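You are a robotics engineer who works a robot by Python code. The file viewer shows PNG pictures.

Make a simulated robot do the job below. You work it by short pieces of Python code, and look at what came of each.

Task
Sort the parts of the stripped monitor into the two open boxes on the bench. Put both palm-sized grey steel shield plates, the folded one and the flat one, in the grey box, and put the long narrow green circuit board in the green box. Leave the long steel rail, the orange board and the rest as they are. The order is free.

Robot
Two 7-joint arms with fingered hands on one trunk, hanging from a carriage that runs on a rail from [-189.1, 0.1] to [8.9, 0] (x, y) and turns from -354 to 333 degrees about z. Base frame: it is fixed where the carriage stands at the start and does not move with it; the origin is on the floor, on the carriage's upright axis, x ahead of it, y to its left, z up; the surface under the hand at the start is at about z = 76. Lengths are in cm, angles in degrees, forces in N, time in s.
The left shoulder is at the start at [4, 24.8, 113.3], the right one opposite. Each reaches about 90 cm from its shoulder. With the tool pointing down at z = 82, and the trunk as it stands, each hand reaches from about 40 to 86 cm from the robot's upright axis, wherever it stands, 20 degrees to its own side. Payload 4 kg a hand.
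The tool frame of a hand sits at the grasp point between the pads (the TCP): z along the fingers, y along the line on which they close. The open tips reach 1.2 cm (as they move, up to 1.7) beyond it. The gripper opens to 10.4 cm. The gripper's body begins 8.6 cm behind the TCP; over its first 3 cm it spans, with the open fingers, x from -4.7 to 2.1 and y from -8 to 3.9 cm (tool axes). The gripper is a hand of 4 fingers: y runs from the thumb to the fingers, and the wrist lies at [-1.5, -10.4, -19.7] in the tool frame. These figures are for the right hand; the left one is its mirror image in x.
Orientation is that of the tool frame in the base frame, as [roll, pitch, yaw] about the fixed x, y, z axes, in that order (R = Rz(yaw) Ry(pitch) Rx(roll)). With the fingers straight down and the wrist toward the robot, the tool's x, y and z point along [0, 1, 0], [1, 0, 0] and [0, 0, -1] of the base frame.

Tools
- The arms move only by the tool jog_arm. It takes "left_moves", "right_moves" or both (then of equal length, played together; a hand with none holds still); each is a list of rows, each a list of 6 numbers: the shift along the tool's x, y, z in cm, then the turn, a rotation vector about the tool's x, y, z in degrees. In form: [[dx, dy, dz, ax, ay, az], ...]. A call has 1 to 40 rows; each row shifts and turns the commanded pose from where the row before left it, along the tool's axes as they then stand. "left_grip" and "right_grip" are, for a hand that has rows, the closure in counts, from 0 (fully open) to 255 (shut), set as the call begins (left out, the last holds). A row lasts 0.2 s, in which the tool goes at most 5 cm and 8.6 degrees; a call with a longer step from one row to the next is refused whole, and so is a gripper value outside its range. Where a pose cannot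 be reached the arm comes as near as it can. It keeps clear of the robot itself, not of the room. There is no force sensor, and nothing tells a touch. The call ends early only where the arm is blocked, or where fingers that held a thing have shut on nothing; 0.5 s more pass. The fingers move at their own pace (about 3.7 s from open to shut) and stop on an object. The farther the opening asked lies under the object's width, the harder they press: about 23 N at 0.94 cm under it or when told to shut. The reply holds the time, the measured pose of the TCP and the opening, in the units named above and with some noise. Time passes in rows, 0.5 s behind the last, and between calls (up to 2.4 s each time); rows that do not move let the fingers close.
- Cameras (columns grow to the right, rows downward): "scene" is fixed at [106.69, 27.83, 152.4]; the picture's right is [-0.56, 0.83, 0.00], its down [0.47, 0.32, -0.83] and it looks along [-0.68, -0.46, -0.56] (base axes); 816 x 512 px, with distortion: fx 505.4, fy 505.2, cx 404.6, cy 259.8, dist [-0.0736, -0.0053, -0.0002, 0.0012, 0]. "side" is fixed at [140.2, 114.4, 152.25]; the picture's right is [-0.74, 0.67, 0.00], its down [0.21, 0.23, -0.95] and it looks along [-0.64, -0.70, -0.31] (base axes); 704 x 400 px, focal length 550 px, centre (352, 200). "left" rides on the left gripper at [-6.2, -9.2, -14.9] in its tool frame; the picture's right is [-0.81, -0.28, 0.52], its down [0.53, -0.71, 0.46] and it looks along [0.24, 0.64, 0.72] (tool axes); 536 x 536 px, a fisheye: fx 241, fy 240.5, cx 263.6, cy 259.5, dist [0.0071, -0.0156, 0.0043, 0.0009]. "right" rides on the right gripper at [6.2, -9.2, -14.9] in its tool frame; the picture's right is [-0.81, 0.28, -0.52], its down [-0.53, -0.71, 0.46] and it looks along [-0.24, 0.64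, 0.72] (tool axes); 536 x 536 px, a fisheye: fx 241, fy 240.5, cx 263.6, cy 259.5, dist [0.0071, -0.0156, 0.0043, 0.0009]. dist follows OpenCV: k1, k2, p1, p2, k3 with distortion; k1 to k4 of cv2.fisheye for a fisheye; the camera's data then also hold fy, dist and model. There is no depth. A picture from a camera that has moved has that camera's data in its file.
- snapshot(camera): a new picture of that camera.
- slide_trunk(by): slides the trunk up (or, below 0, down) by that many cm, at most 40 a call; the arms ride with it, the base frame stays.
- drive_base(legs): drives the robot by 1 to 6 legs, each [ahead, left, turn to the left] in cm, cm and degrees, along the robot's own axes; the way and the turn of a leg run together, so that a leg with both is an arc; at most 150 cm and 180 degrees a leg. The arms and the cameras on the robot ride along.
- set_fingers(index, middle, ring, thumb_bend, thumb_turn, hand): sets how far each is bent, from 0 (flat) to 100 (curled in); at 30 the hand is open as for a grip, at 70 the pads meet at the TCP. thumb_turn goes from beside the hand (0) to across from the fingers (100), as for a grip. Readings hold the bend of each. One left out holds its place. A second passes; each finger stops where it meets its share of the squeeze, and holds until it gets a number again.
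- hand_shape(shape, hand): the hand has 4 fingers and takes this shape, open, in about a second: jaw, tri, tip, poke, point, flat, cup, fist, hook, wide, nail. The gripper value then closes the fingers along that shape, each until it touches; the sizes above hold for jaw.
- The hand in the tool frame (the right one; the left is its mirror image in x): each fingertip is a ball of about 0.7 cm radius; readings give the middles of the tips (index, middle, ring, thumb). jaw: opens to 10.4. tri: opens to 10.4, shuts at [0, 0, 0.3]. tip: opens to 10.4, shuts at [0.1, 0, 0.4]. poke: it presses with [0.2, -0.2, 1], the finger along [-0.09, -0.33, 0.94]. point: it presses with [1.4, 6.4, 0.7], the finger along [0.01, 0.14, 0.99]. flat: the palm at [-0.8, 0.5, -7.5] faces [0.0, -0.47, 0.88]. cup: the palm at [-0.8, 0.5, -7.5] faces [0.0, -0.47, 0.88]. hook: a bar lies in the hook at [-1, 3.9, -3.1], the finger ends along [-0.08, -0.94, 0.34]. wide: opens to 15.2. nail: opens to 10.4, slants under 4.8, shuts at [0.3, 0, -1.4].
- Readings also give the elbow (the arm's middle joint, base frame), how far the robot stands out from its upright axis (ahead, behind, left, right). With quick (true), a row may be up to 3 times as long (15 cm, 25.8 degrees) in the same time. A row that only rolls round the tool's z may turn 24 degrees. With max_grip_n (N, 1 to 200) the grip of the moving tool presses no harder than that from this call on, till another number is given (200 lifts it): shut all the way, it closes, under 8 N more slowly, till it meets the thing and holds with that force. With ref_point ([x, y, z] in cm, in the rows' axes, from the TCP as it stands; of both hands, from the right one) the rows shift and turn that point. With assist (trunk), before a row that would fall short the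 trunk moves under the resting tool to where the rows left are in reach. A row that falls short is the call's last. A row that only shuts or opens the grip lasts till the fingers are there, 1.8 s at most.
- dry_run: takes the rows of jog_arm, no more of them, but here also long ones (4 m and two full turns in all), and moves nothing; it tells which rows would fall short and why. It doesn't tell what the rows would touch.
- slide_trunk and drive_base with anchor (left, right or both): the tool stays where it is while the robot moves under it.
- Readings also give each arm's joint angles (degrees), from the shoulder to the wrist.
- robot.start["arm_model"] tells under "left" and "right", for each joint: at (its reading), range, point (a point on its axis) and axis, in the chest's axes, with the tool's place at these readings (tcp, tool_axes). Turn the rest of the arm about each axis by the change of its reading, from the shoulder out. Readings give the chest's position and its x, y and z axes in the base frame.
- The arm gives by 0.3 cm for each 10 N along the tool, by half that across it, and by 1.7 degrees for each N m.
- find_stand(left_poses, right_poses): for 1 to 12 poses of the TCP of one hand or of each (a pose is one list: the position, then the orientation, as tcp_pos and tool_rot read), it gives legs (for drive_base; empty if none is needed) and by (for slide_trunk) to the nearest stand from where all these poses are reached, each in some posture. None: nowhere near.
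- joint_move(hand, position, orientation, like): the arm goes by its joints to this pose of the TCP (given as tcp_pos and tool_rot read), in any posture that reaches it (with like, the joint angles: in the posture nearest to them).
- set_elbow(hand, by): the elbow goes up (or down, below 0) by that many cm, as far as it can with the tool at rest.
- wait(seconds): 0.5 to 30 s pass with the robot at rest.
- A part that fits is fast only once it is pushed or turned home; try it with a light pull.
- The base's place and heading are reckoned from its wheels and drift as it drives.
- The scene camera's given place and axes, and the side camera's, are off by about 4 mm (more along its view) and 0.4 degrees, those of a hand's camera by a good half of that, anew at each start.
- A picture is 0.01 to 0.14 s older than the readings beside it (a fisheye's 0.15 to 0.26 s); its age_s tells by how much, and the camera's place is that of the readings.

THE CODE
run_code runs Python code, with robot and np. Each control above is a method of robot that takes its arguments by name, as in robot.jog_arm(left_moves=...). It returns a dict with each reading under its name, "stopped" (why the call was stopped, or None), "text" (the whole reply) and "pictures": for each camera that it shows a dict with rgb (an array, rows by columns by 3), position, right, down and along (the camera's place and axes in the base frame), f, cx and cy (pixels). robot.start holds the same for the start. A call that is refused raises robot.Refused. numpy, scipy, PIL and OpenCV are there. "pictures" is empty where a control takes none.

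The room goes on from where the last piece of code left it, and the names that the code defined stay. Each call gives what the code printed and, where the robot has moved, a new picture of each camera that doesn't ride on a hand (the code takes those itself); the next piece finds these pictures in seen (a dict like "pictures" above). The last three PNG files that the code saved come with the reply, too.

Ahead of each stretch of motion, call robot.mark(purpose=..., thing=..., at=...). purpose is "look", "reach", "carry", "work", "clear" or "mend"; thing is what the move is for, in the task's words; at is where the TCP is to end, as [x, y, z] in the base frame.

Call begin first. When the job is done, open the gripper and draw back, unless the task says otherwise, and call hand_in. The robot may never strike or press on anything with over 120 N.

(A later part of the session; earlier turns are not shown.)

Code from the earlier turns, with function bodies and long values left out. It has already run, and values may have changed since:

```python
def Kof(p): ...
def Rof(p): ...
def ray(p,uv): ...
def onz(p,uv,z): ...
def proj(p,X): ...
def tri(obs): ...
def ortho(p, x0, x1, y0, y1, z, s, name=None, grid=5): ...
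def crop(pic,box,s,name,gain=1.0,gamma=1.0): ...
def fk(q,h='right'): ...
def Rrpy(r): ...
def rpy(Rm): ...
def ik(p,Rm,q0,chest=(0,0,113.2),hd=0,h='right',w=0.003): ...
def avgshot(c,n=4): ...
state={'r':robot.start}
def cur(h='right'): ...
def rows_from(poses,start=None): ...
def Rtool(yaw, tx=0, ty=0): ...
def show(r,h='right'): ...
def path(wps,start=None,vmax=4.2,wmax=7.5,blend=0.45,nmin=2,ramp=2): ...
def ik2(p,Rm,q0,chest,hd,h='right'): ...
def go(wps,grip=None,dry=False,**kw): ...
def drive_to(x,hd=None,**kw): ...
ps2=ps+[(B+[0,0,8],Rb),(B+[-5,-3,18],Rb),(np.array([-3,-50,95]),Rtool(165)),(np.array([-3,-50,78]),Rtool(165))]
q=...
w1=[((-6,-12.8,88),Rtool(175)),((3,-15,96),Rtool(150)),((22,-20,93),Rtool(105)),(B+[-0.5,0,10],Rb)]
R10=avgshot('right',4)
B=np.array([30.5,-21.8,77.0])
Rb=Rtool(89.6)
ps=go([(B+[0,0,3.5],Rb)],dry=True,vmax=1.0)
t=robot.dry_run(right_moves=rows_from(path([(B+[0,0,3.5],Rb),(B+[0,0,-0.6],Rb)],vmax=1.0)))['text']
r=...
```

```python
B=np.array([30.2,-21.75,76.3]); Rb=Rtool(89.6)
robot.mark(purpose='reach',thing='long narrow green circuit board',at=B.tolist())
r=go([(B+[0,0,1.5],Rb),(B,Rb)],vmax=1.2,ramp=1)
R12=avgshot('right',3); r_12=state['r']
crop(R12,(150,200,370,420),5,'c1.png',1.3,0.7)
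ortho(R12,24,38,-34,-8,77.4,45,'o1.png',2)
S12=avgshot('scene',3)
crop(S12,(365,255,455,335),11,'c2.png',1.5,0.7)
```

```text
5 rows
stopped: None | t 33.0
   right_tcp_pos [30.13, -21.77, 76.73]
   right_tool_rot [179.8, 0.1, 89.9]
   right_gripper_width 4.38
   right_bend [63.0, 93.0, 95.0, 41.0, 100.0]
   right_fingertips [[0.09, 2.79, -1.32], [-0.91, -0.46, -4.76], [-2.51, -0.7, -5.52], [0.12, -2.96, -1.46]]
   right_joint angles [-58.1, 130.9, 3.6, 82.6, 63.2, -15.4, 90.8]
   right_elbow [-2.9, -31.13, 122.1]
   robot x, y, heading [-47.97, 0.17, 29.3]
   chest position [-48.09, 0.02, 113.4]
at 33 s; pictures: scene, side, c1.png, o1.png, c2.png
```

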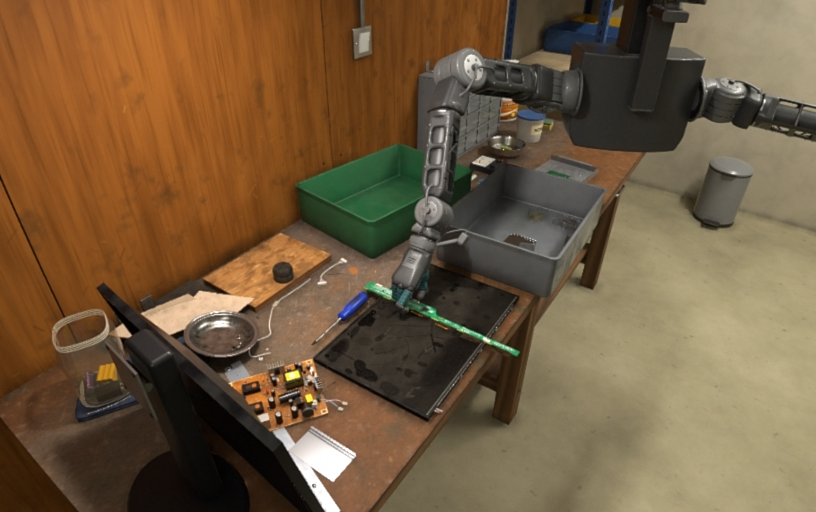

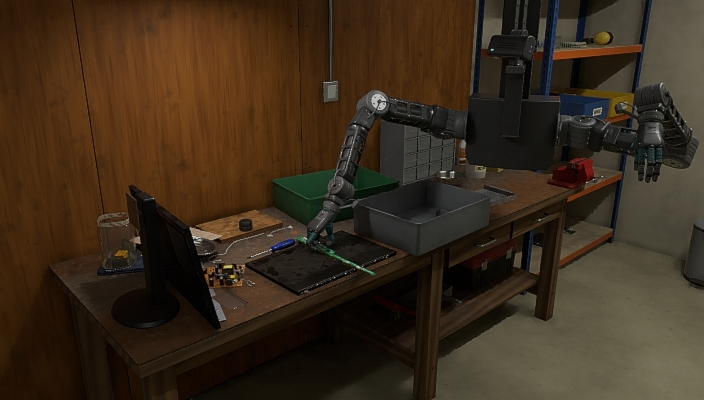

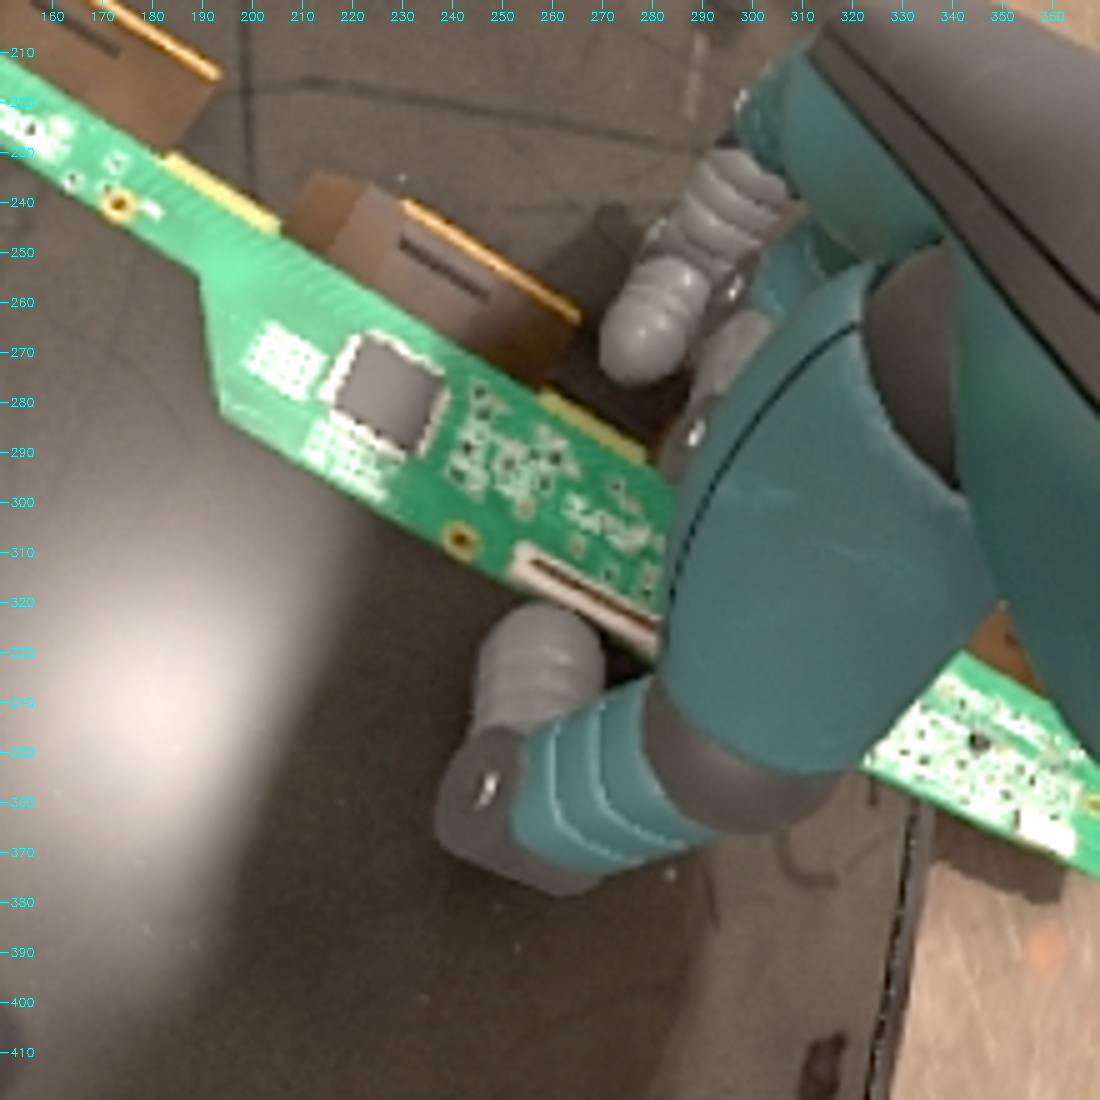

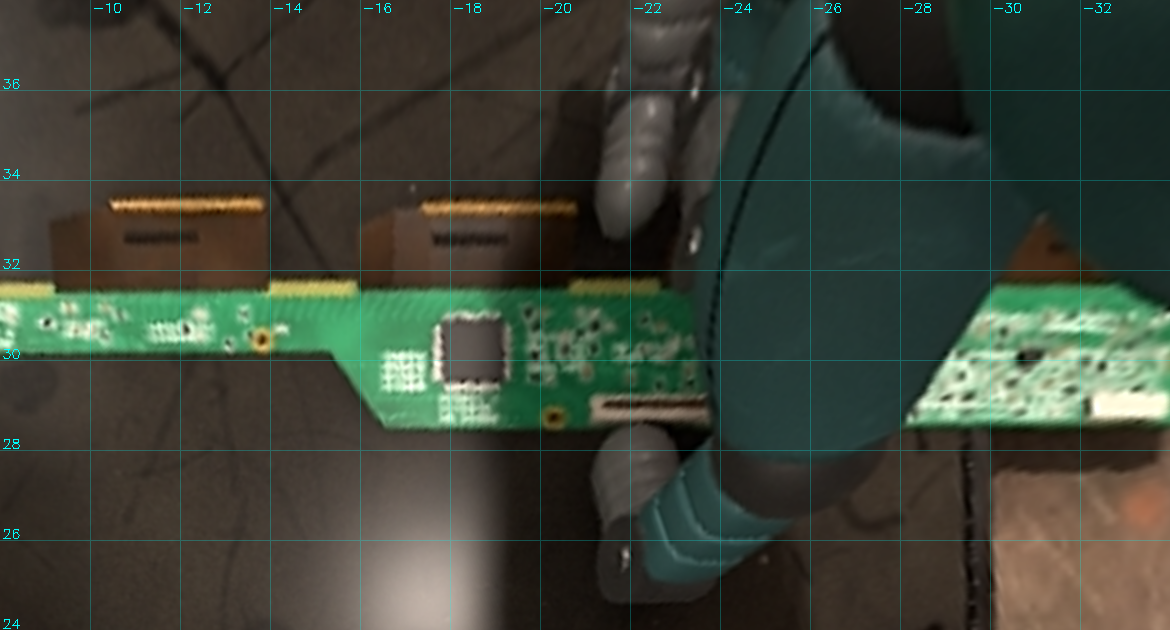

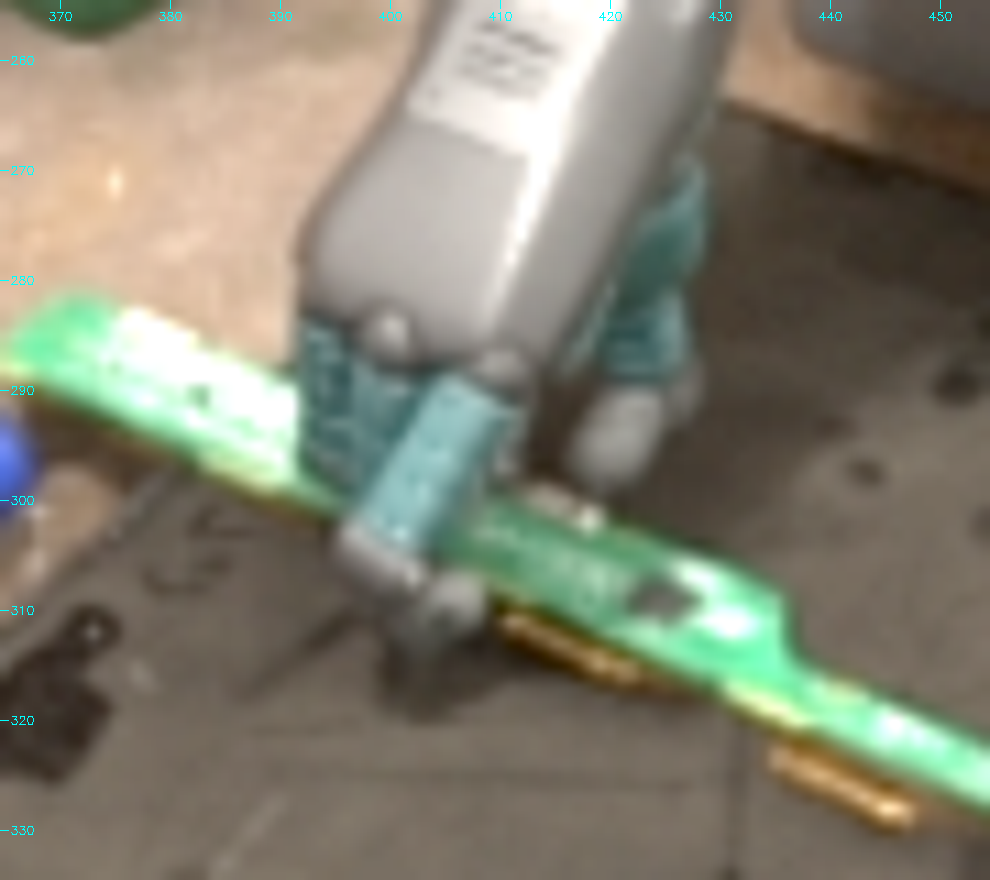

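```python
r=robot.jog_arm(right_moves=[[0,0,0.12,0,0,0]]+[[0]*6]*6,right_grip=255,max_grip_n=5); show(r)
R13=avgshot('right',2)
crop(R13,(150,200,370,420),5,'c1.png',1.3,0.7)
S13=avgshot('scene',2)
crop(S13,(365,255,455,335),11,'c2.png',1.5,0.7)
```

```text
stopped: None | t 34.9
   right_tcp_pos [30.14, -21.69, 76.8]
   right_tool_rot [179.8, 0.1, 90.0]
   right_gripper_width 2.8
   right_bend [71.0, 98.0, 100.0, 50.0, 100.0]
   right_fingertips [[0.16, 2.02, -1.47], [-0.85, -0.33, -5.45], [-2.51, -0.68, -6.14], [0.23, -2.13, -1.59]]
   right_joint angles [-58.2, 130.8, 3.8, 82.5, 62.9, -15.4, 90.9]
   right_elbow [-3.22, -31.24, 121.74]
   robot x, y, heading [-47.97, 0.17, 29.3]
   chest position [-48.1, 0.02, 113.39]
at 35 s; pictures: scene, side, c1.png, c2.png
```

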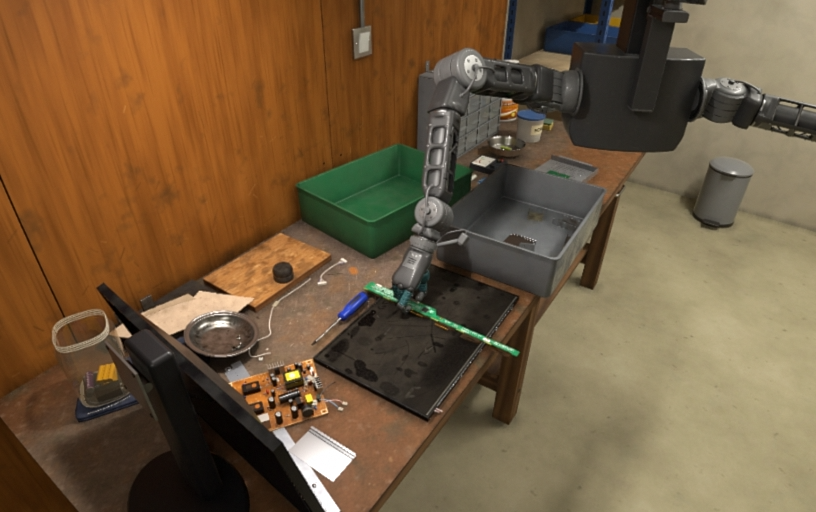

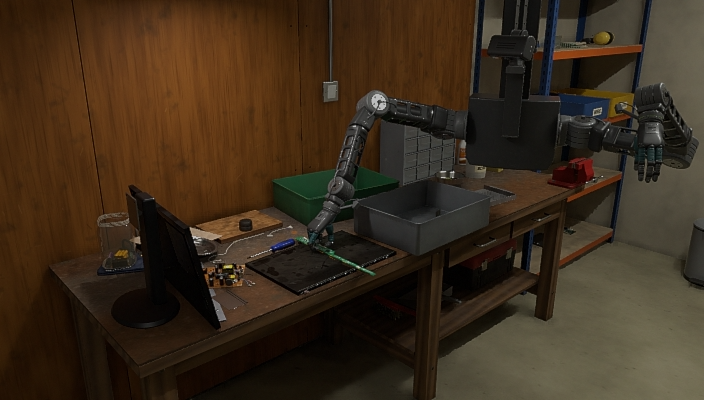

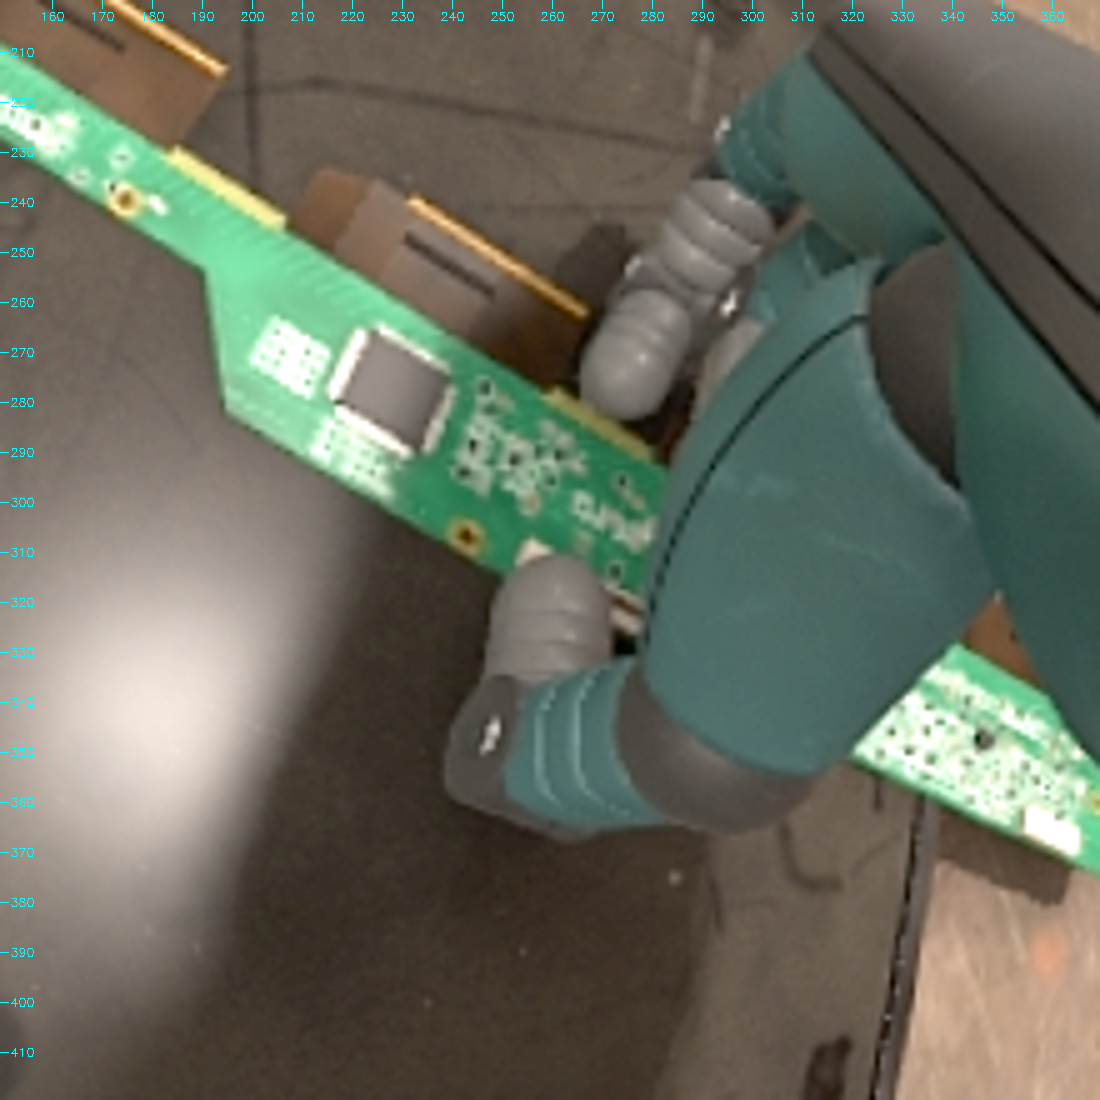

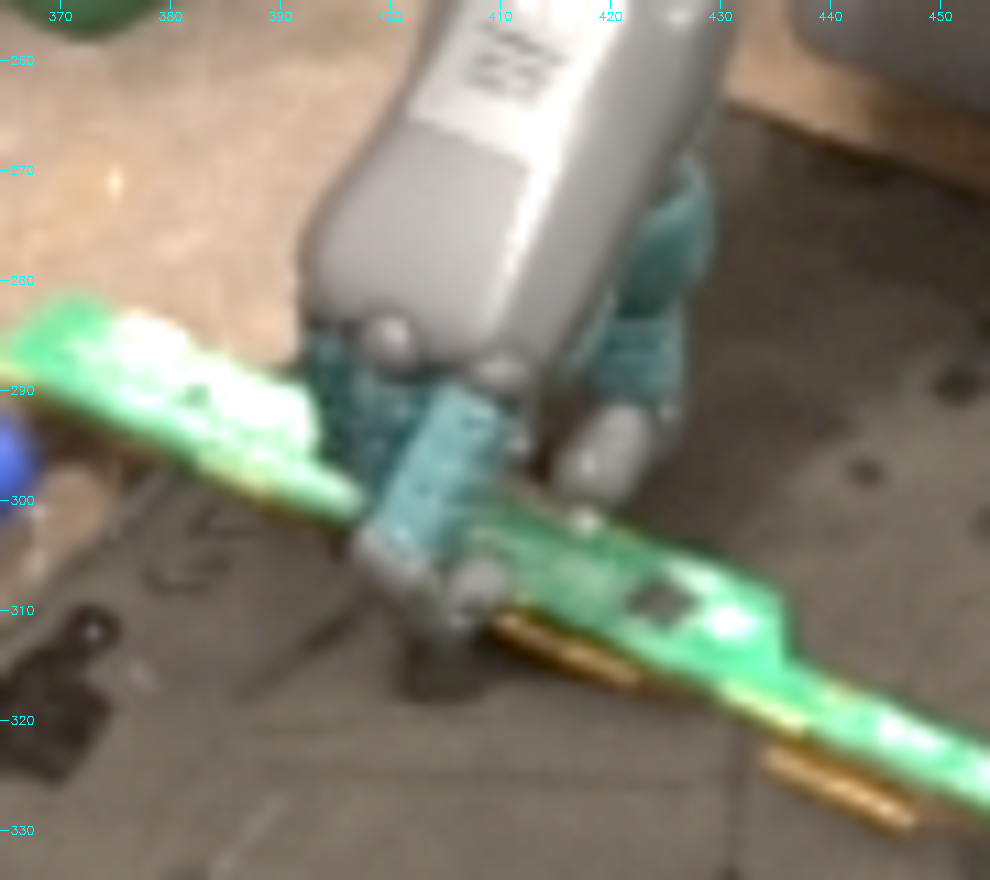

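```python
robot.mark(purpose='carry',thing='long narrow green circuit board',at=[-3,-54,78])
r=robot.jog_arm(right_moves=[[0,0,-0.8,0,0,0]]*4); show(r)
R14=avgshot('right',2)
crop(R14,(0,100,400,440),3,'c1.png',1.3,0.7)
D14=avgshot('side',3)
crop(D14,(280,200,400,290),9,'c2.png',1.8,0.7)
```

```text
stopped: None | t 36.1
   right_tcp_pos [30.08, -21.82, 79.61]
   right_tool_rot [179.9, 0.1, 89.9]
   right_gripper_width 2.6
   right_bend [71.0, 100.0, 100.0, 50.0, 100.0]
   right_fingertips [[0.34, 2.04, -1.31], [-0.95, -0.39, -5.68], [-2.47, -0.51, -6.38], [0.26, -2.16, -1.45]]
   right_joint angles [-52.0, 133.0, -1.2, 85.0, 70.9, -14.7, 85.2]
   right_elbow [-3.95, -30.63, 124.75]
   robot x, y, heading [-47.97, 0.17, 29.3]
   chest position [-48.13, 0.03, 113.39]
at 36 s; pictures: scene, side, c1.png, c2.png
```

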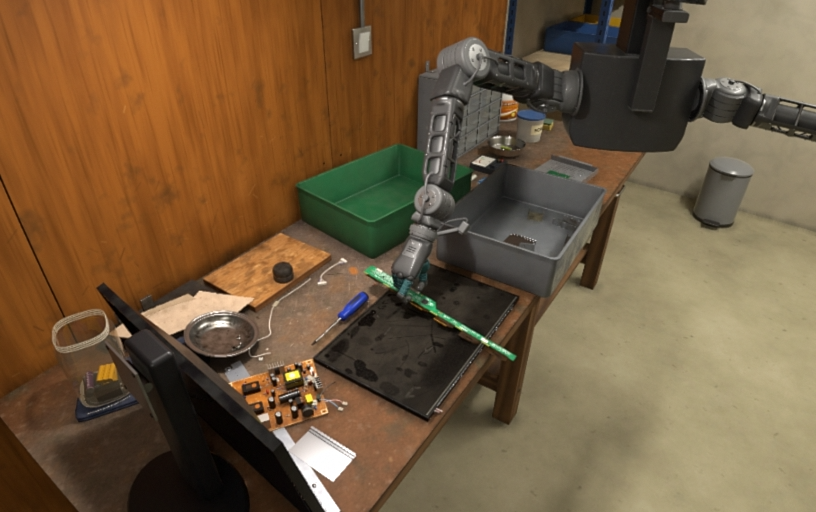

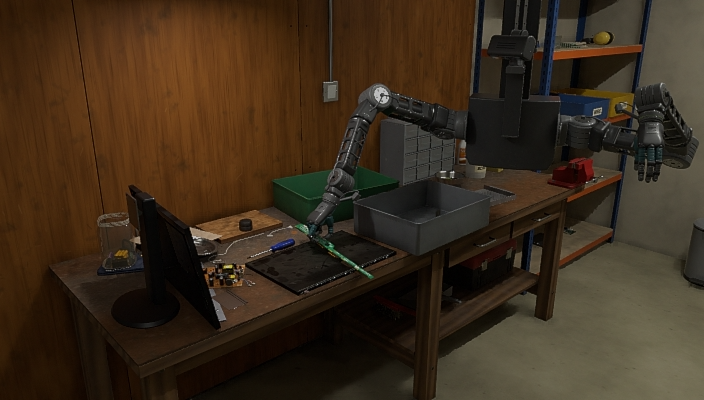

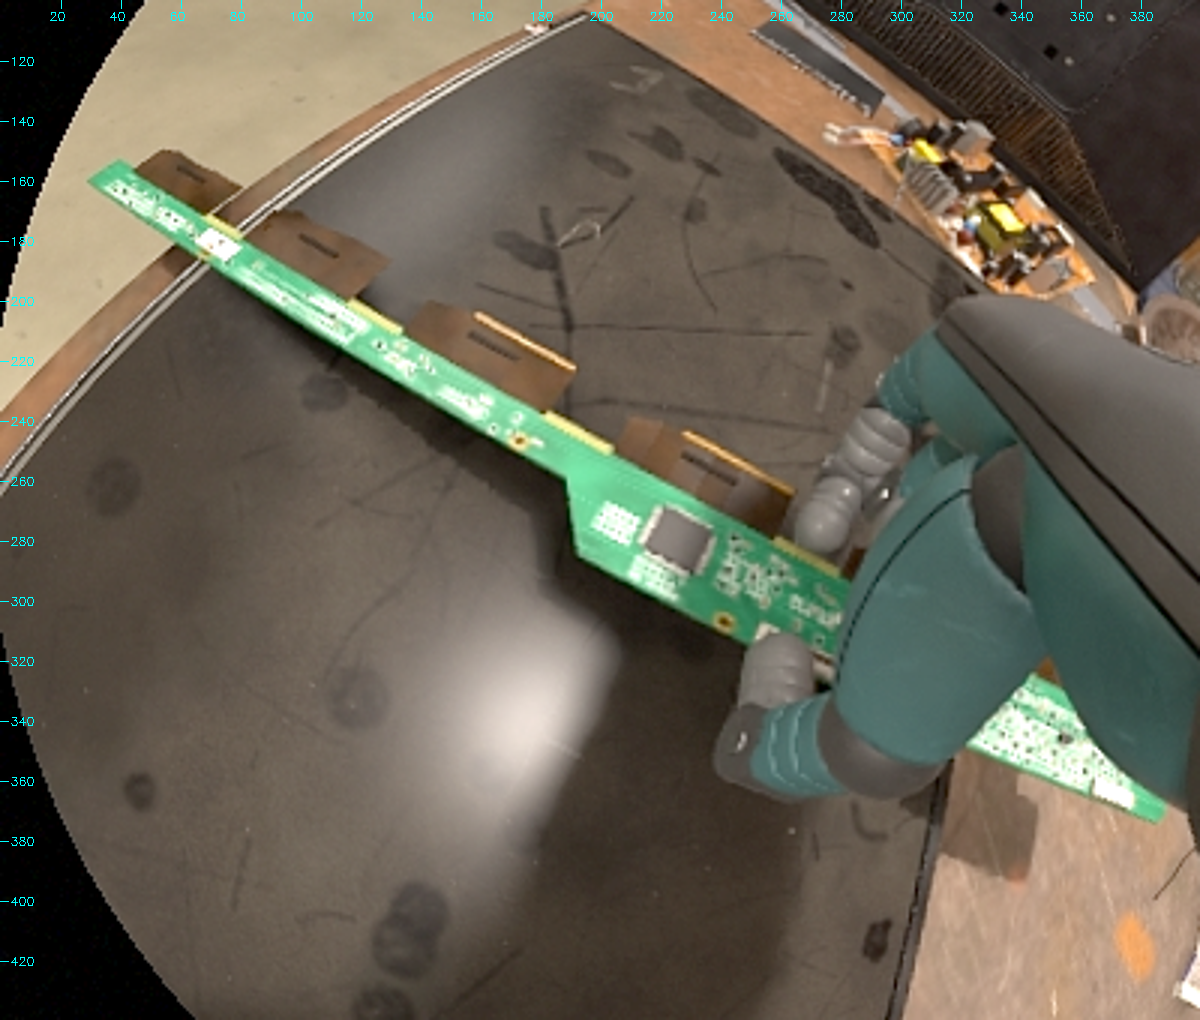

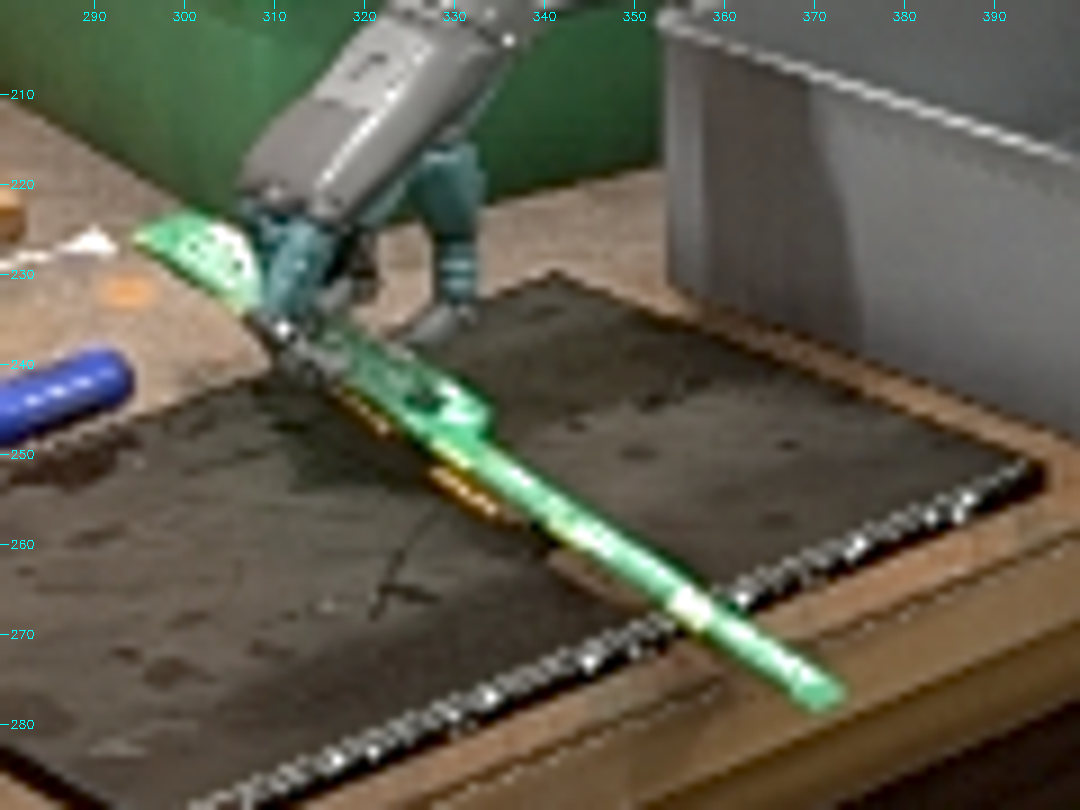

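```python
r=robot.set_fingers(ring=79,hand='right'); show(r)
R15=avgshot('right',2)
crop(R15,(0,100,400,440),3,'c1.png',1.3,0.7)
D15=avgshot('side',3)
crop(D15,(280,200,400,290),9,'c2.png',1.8,0.7)
S15=avgshot('scene',3)
crop(S15,(355,245,455,335),10,'c3.png',1.5,0.7)
```

```text
stopped: None | t 37.0
   right_tcp_pos [30.05, -21.81, 79.56]
   right_tool_rot [179.9, 0.2, 89.9]
   right_gripper_width 2.71
   right_bend [71.0, 100.0, 98.0, 50.0, 100.0]
   right_fingertips [[0.34, 2.04, -1.31], [-0.95, -0.39, -5.68], [-2.59, -0.58, -6.07], [0.26, -2.16, -1.45]]
   right_joint angles [-52.1, 133.1, -1.2, 84.9, 70.9, -14.7, 85.2]
   right_elbow [-3.79, -31.02, 124.69]
   robot x, y, heading [-47.97, 0.17, 29.3]
   chest position [-48.13, 0.04, 113.39]
at 37 s; pictures: scene, side, c1.png, c2.png, c3.png
```

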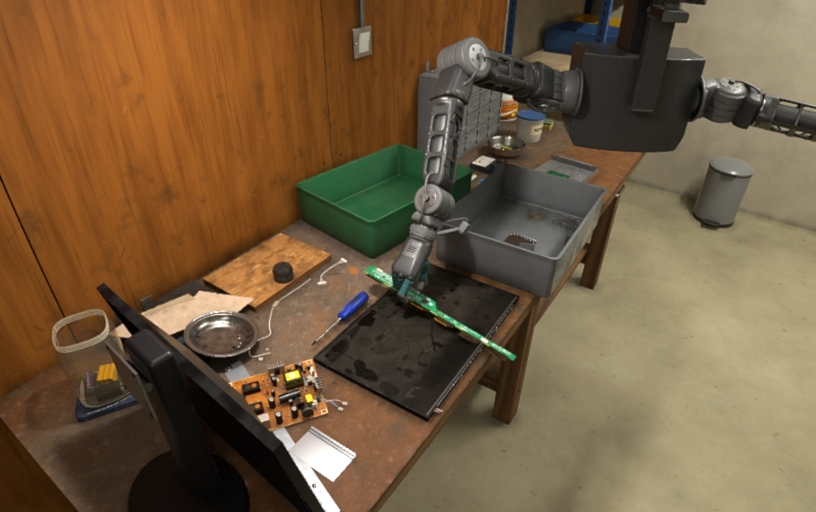

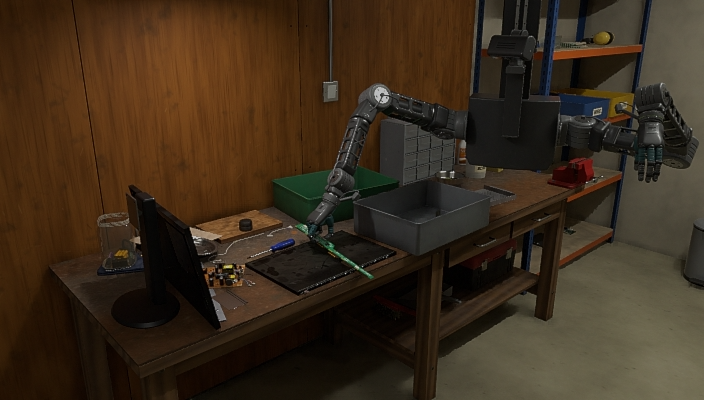

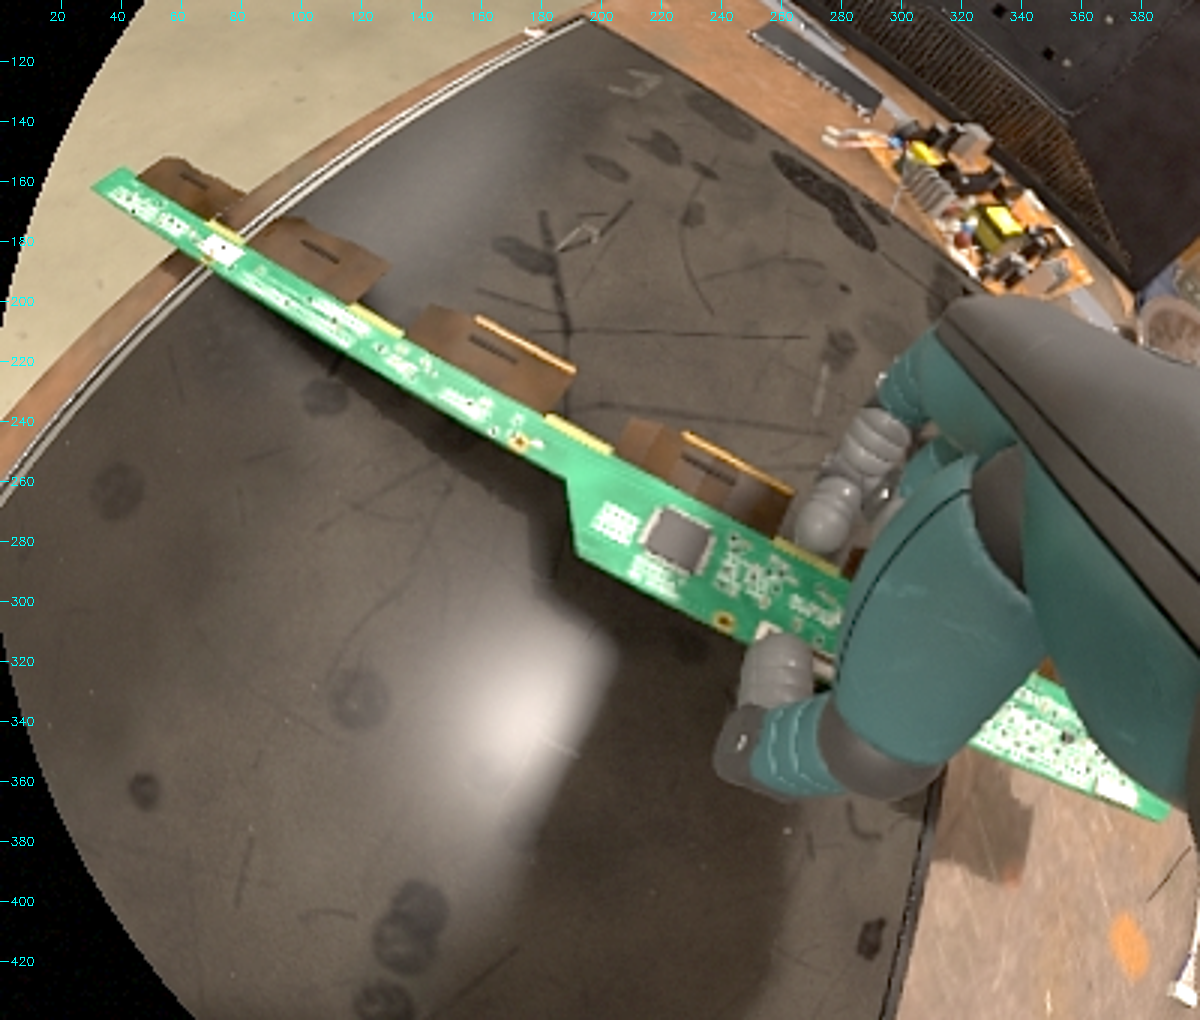

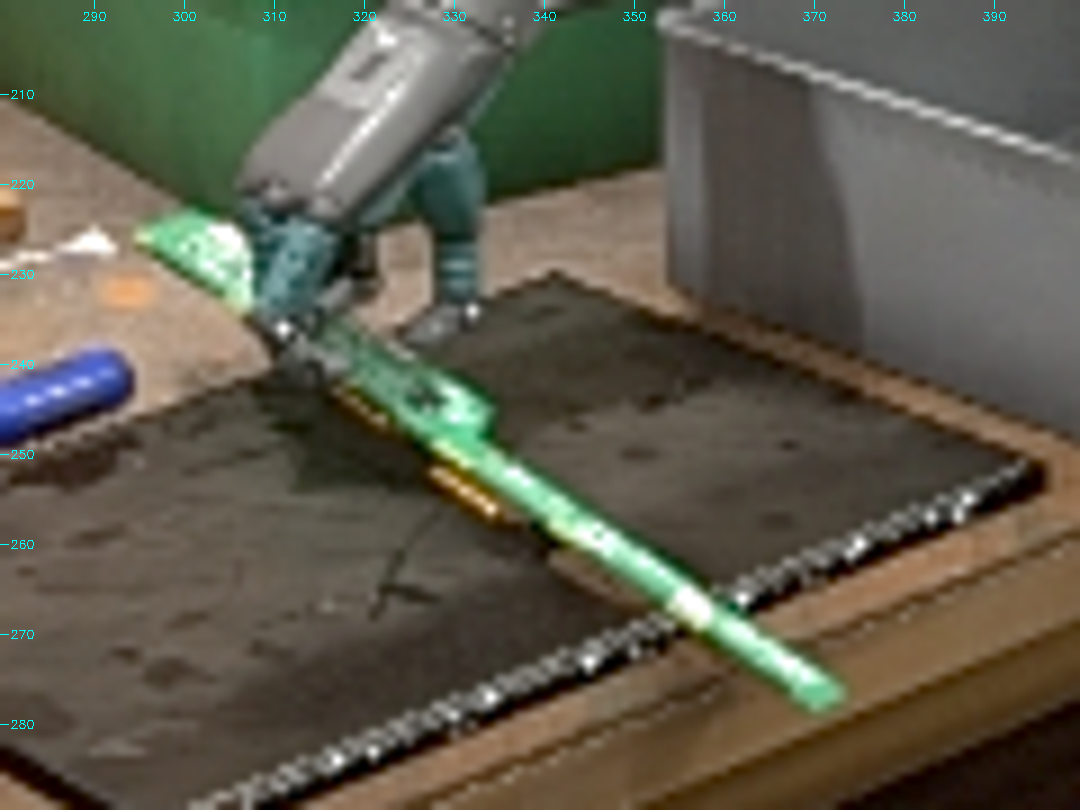

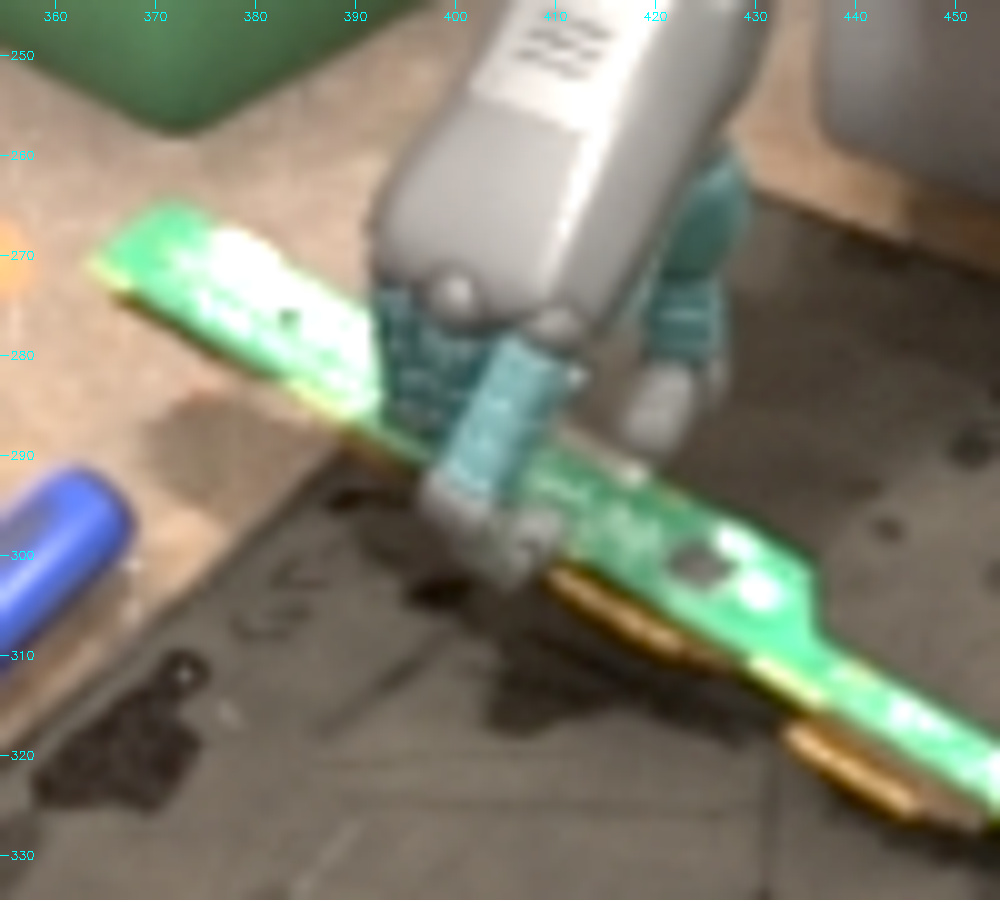

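```python
print(r['text'][-900:])
s=robot.snapshot(camera='right'); print(s['text'])
```

```text
left_gripper_width: 10.35
left_shape: jaw
left_bend: [30.0, 30.0, 30.0, 30.0, 97.0]
left_fingertips: [[-0.55, 5.88, 0.24], [1.09, 5.91, 0.37], [2.71, 6.01, -0.02], [-0.01, -5.84, 0.19]]
left_joint angles: [73.9, 67.6, -41.0, 106.3, 72.4, -93.1, 30.0]
left_elbow: [-58.94, 55.95, 111.8]
right_tcp_pos: [30.05, -21.81, 79.56]
right_tool_rot: [179.9, 0.2, 89.9]
right_gripper_width: 2.71
right_shape: fingers
right_bend: [71.0, 100.0, 98.0, 50.0, 100.0]
right_fingertips: [[0.34, 2.04, -1.31], [-0.95, -0.39, -5.68], [-2.59, -0.58, -6.07], [0.26, -2.16, -1.45]]
right_joint angles: [-52.1, 133.1, -1.2, 84.9, 70.9, -14.7, 85.2]
right_elbow: [-3.79, -31.02, 124.69]
trunk travel left (down, up): [-41.5, 34.8]
robot x, y, heading: [-47.97, 0.17, 29.3]
stands out: [63.3, 9.4, 61.9, 63.0]
chest position: [-48.13, 0.04, 113.39]
chest axes: [[0.8708, 0.4917, 0.0], [-0.4917, 0.8708, 0.0], [0.0, 0.0, 1.0]]
taken
at 37 s; pictures: none, as the robot has not moved
```

```python
r=robot.wait(seconds=0.5); show(r)
```

```text
stopped: None | t 37.5
   right_tcp_pos [30.05, -21.81, 79.56]
   right_tool_rot [179.9, 0.2, 89.9]
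   right_gripper_width 2.72
   right_bend [71.0, 100.0, 98.0, 50.0, 100.0]
   right_fingertips [[0.34, 2.04, -1.31], [-0.95, -0.39, -5.68], [-2.56, -0.53, -5.95], [0.26, -2.16, -1.45]]
   right_joint angles [-52.1, 133.1, -1.2, 84.9, 70.9, -14.7, 85.2]
   right_elbow [-3.79, -31.02, 124.69]
   robot x, y, heading [-47.97, 0.17, 29.3]
   chest position [-48.13, 0.04, 113.39]
at 38 s; pictures: scene, side
```

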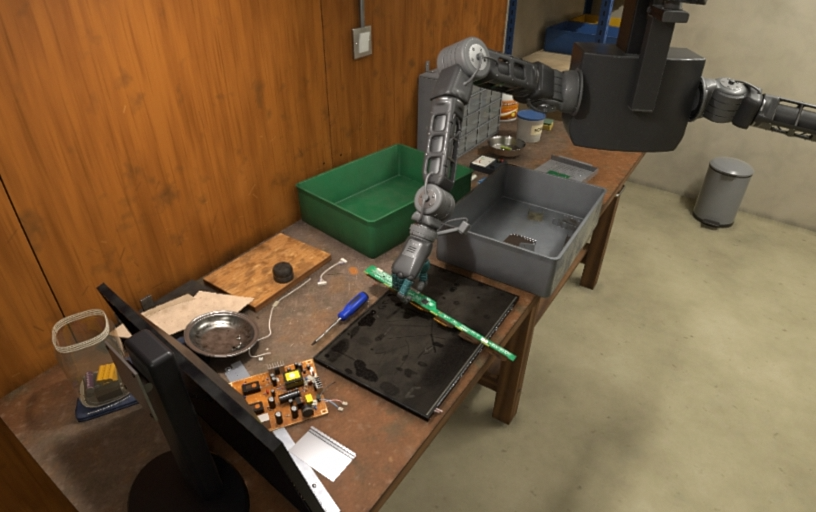

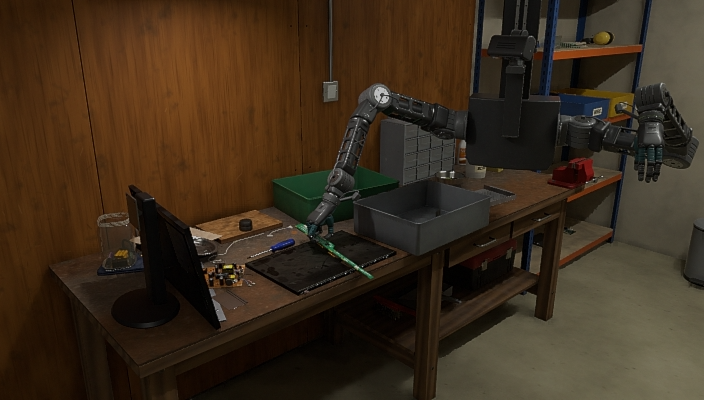

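```python
r=robot.jog_arm(right_moves=[[0]*6],max_grip_n=12); show(r)
if r['right_bend'][2]>90:
    r=robot.set_fingers(ring=79,hand='right'); show(r)
R15=avgshot('right',2)
crop(R15,(0,100,400,440),3,'c1.png',1.3,0.7)
D15=avgshot('side',3)
crop(D15,(280,200,400,290),9,'c2.png',1.8,0.7)
```

```text
stopped: None | t 37.8
   right_tcp_pos [30.05, -21.82, 79.56]
   right_tool_rot [179.9, 0.2, 89.9]
   right_gripper_width 2.72
   right_bend [71.0, 100.0, 97.0, 50.0, 100.0]
   right_fingertips [[0.34, 2.04, -1.31], [-0.95, -0.39, -5.68], [-2.63, -0.56, -5.75], [0.26, -2.16, -1.45]]
   right_joint angles [-52.1, 133.0, -1.2, 84.9, 70.9, -14.7, 85.2]
   right_elbow [-3.79, -31.02, 124.69]
   robot x, y, heading [-47.97, 0.17, 29.3]
   chest position [-48.13, 0.04, 113.39]
stopped: None | t 38.7
   right_tcp_pos [30.05, -21.82, 79.56]
   right_tool_rot [179.9, 0.2, 89.9]
   right_gripper_width 2.72
   right_bend [71.0, 100.0, 92.0, 50.0, 100.0]
   right_fingertips [[0.34, 2.04, -1.31], [-0.95, -0.39, -5.68], [-2.65, -0.6, -5.07], [0.26, -2.16, -1.45]]
   right_joint angles [-52.1, 133.0, -1.2, 84.9, 70.9, -14.7, 85.2]
   right_elbow [-3.79, -31.02, 124.69]
   robot x, y, heading [-47.97, 0.17, 29.3]
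   chest position [-48.13, 0.04, 113.39]
at 39 s; pictures: scene, side, c1.png, c2.png
```

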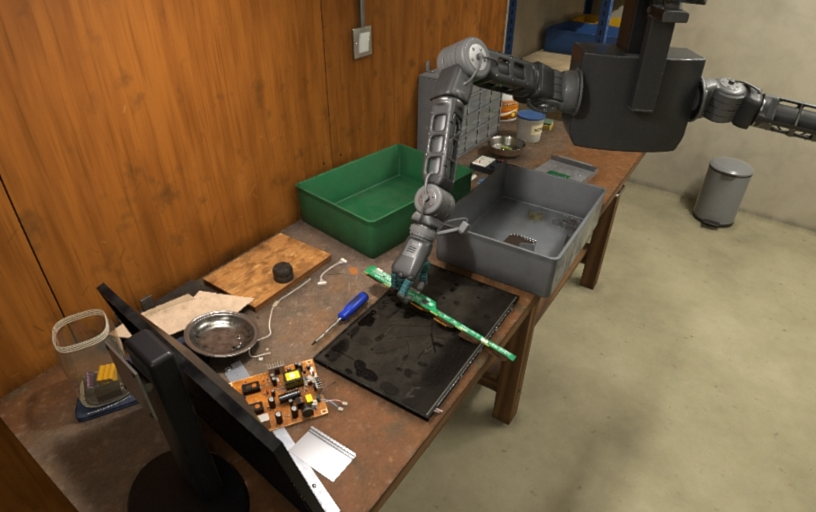

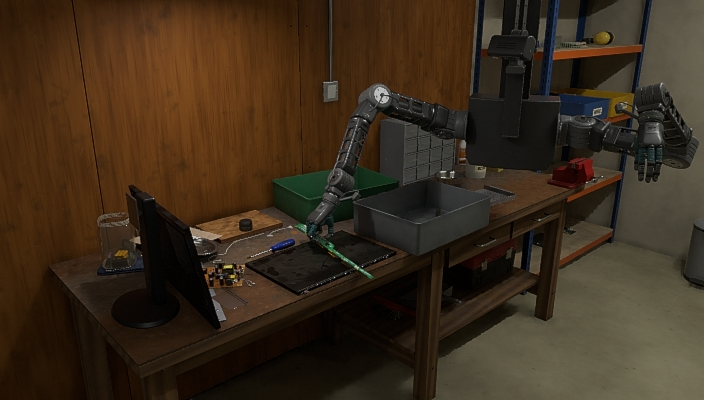

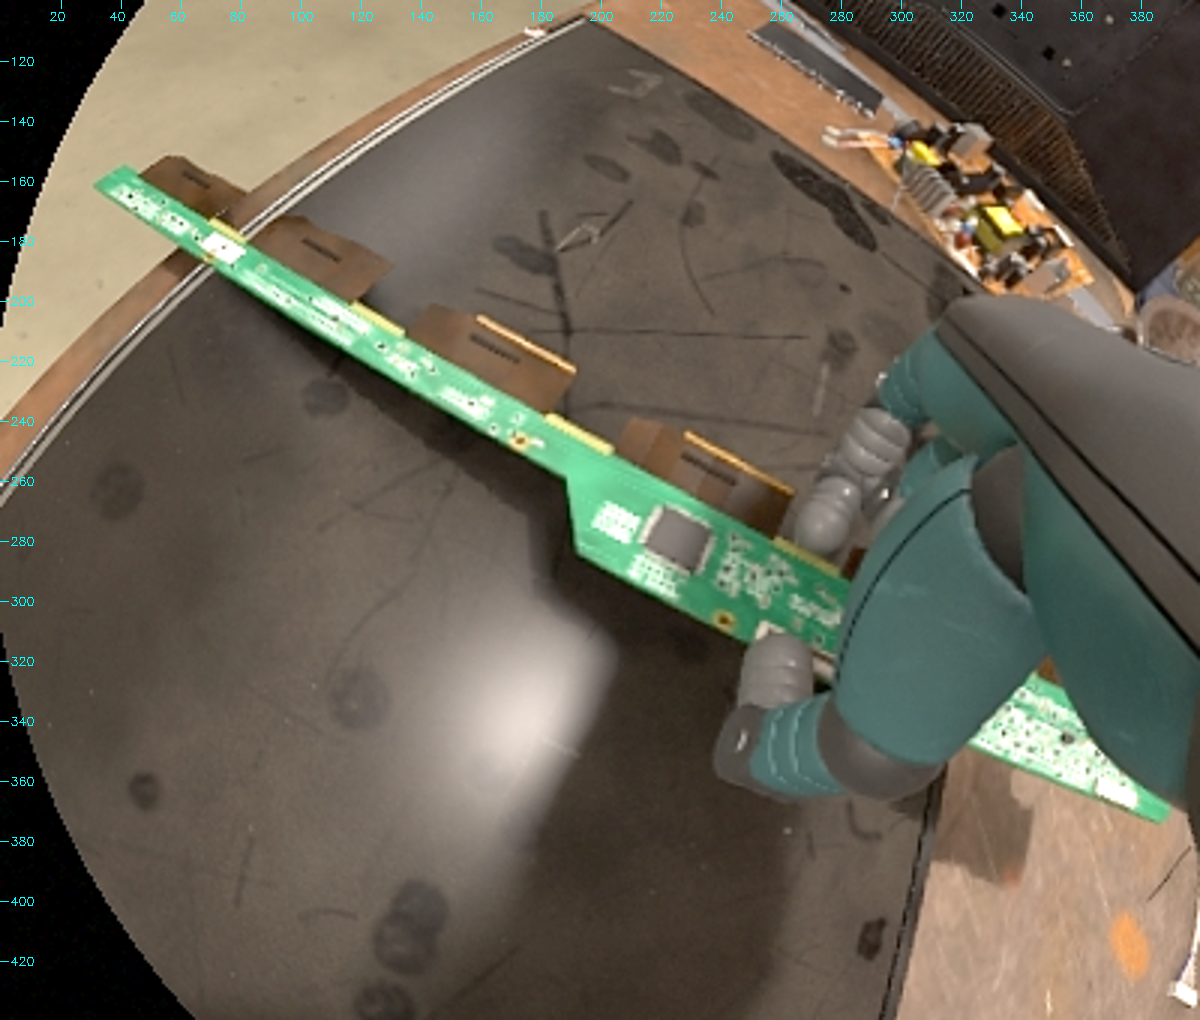

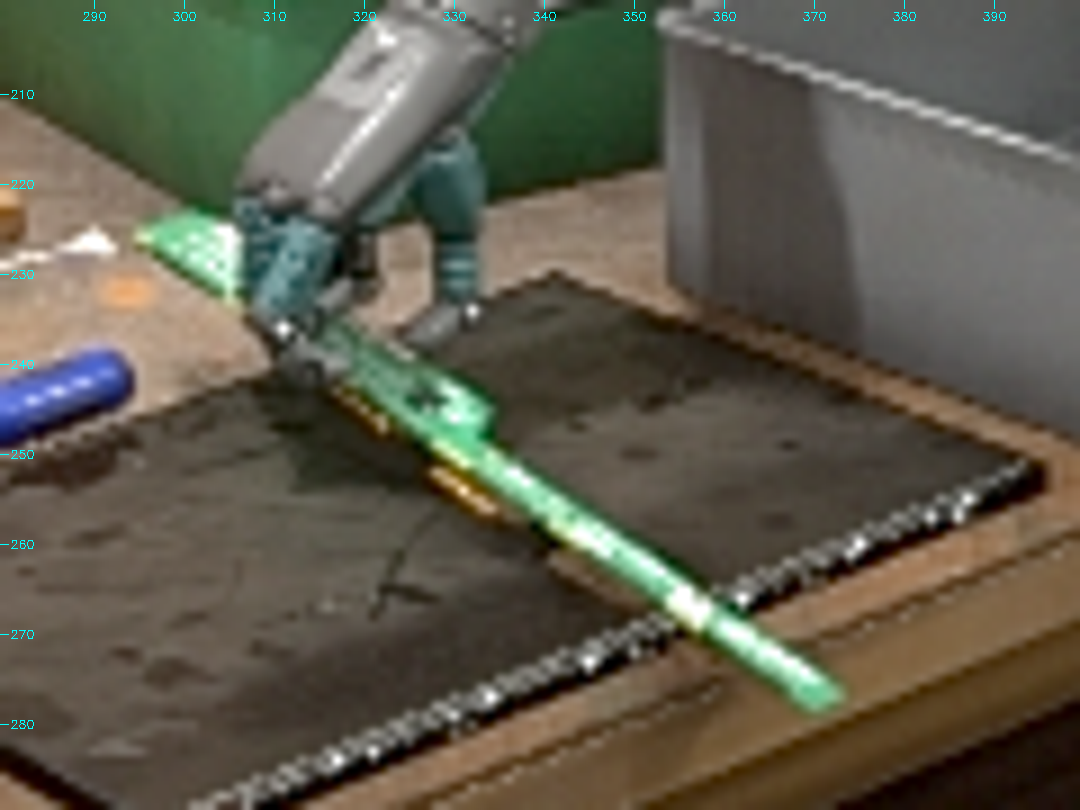

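```python
r=robot.wait(seconds=2.6); show(r)
R15=avgshot('right',2)
crop(R15,(0,100,400,440),3,'c1.png',1.3,0.7)
D15=avgshot('side',3)
crop(D15,(280,200,400,290),9,'c2.png',1.8,0.7)
S15=avgshot('scene',3)
crop(S15,(355,245,455,335),10,'c3.png',1.5,0.7)
```

```text
stopped: None | t 41.3
   right_tcp_pos [30.05, -21.82, 79.56]
   right_tool_rot [179.9, 0.2, 89.9]
   right_gripper_width 2.72
   right_bend [71.0, 100.0, 92.0, 50.0, 100.0]
   right_fingertips [[0.34, 2.04, -1.31], [-0.95, -0.39, -5.68], [-2.67, -0.65, -5.01], [0.26, -2.16, -1.45]]
   right_joint angles [-52.1, 133.0, -1.2, 84.9, 70.9, -14.7, 85.2]
   right_elbow [-3.79, -31.02, 124.69]
   robot x, y, heading [-47.97, 0.17, 29.3]
   chest position [-48.13, 0.04, 113.39]
at 41 s; pictures: scene, side, c1.png, c2.png, c3.png
```

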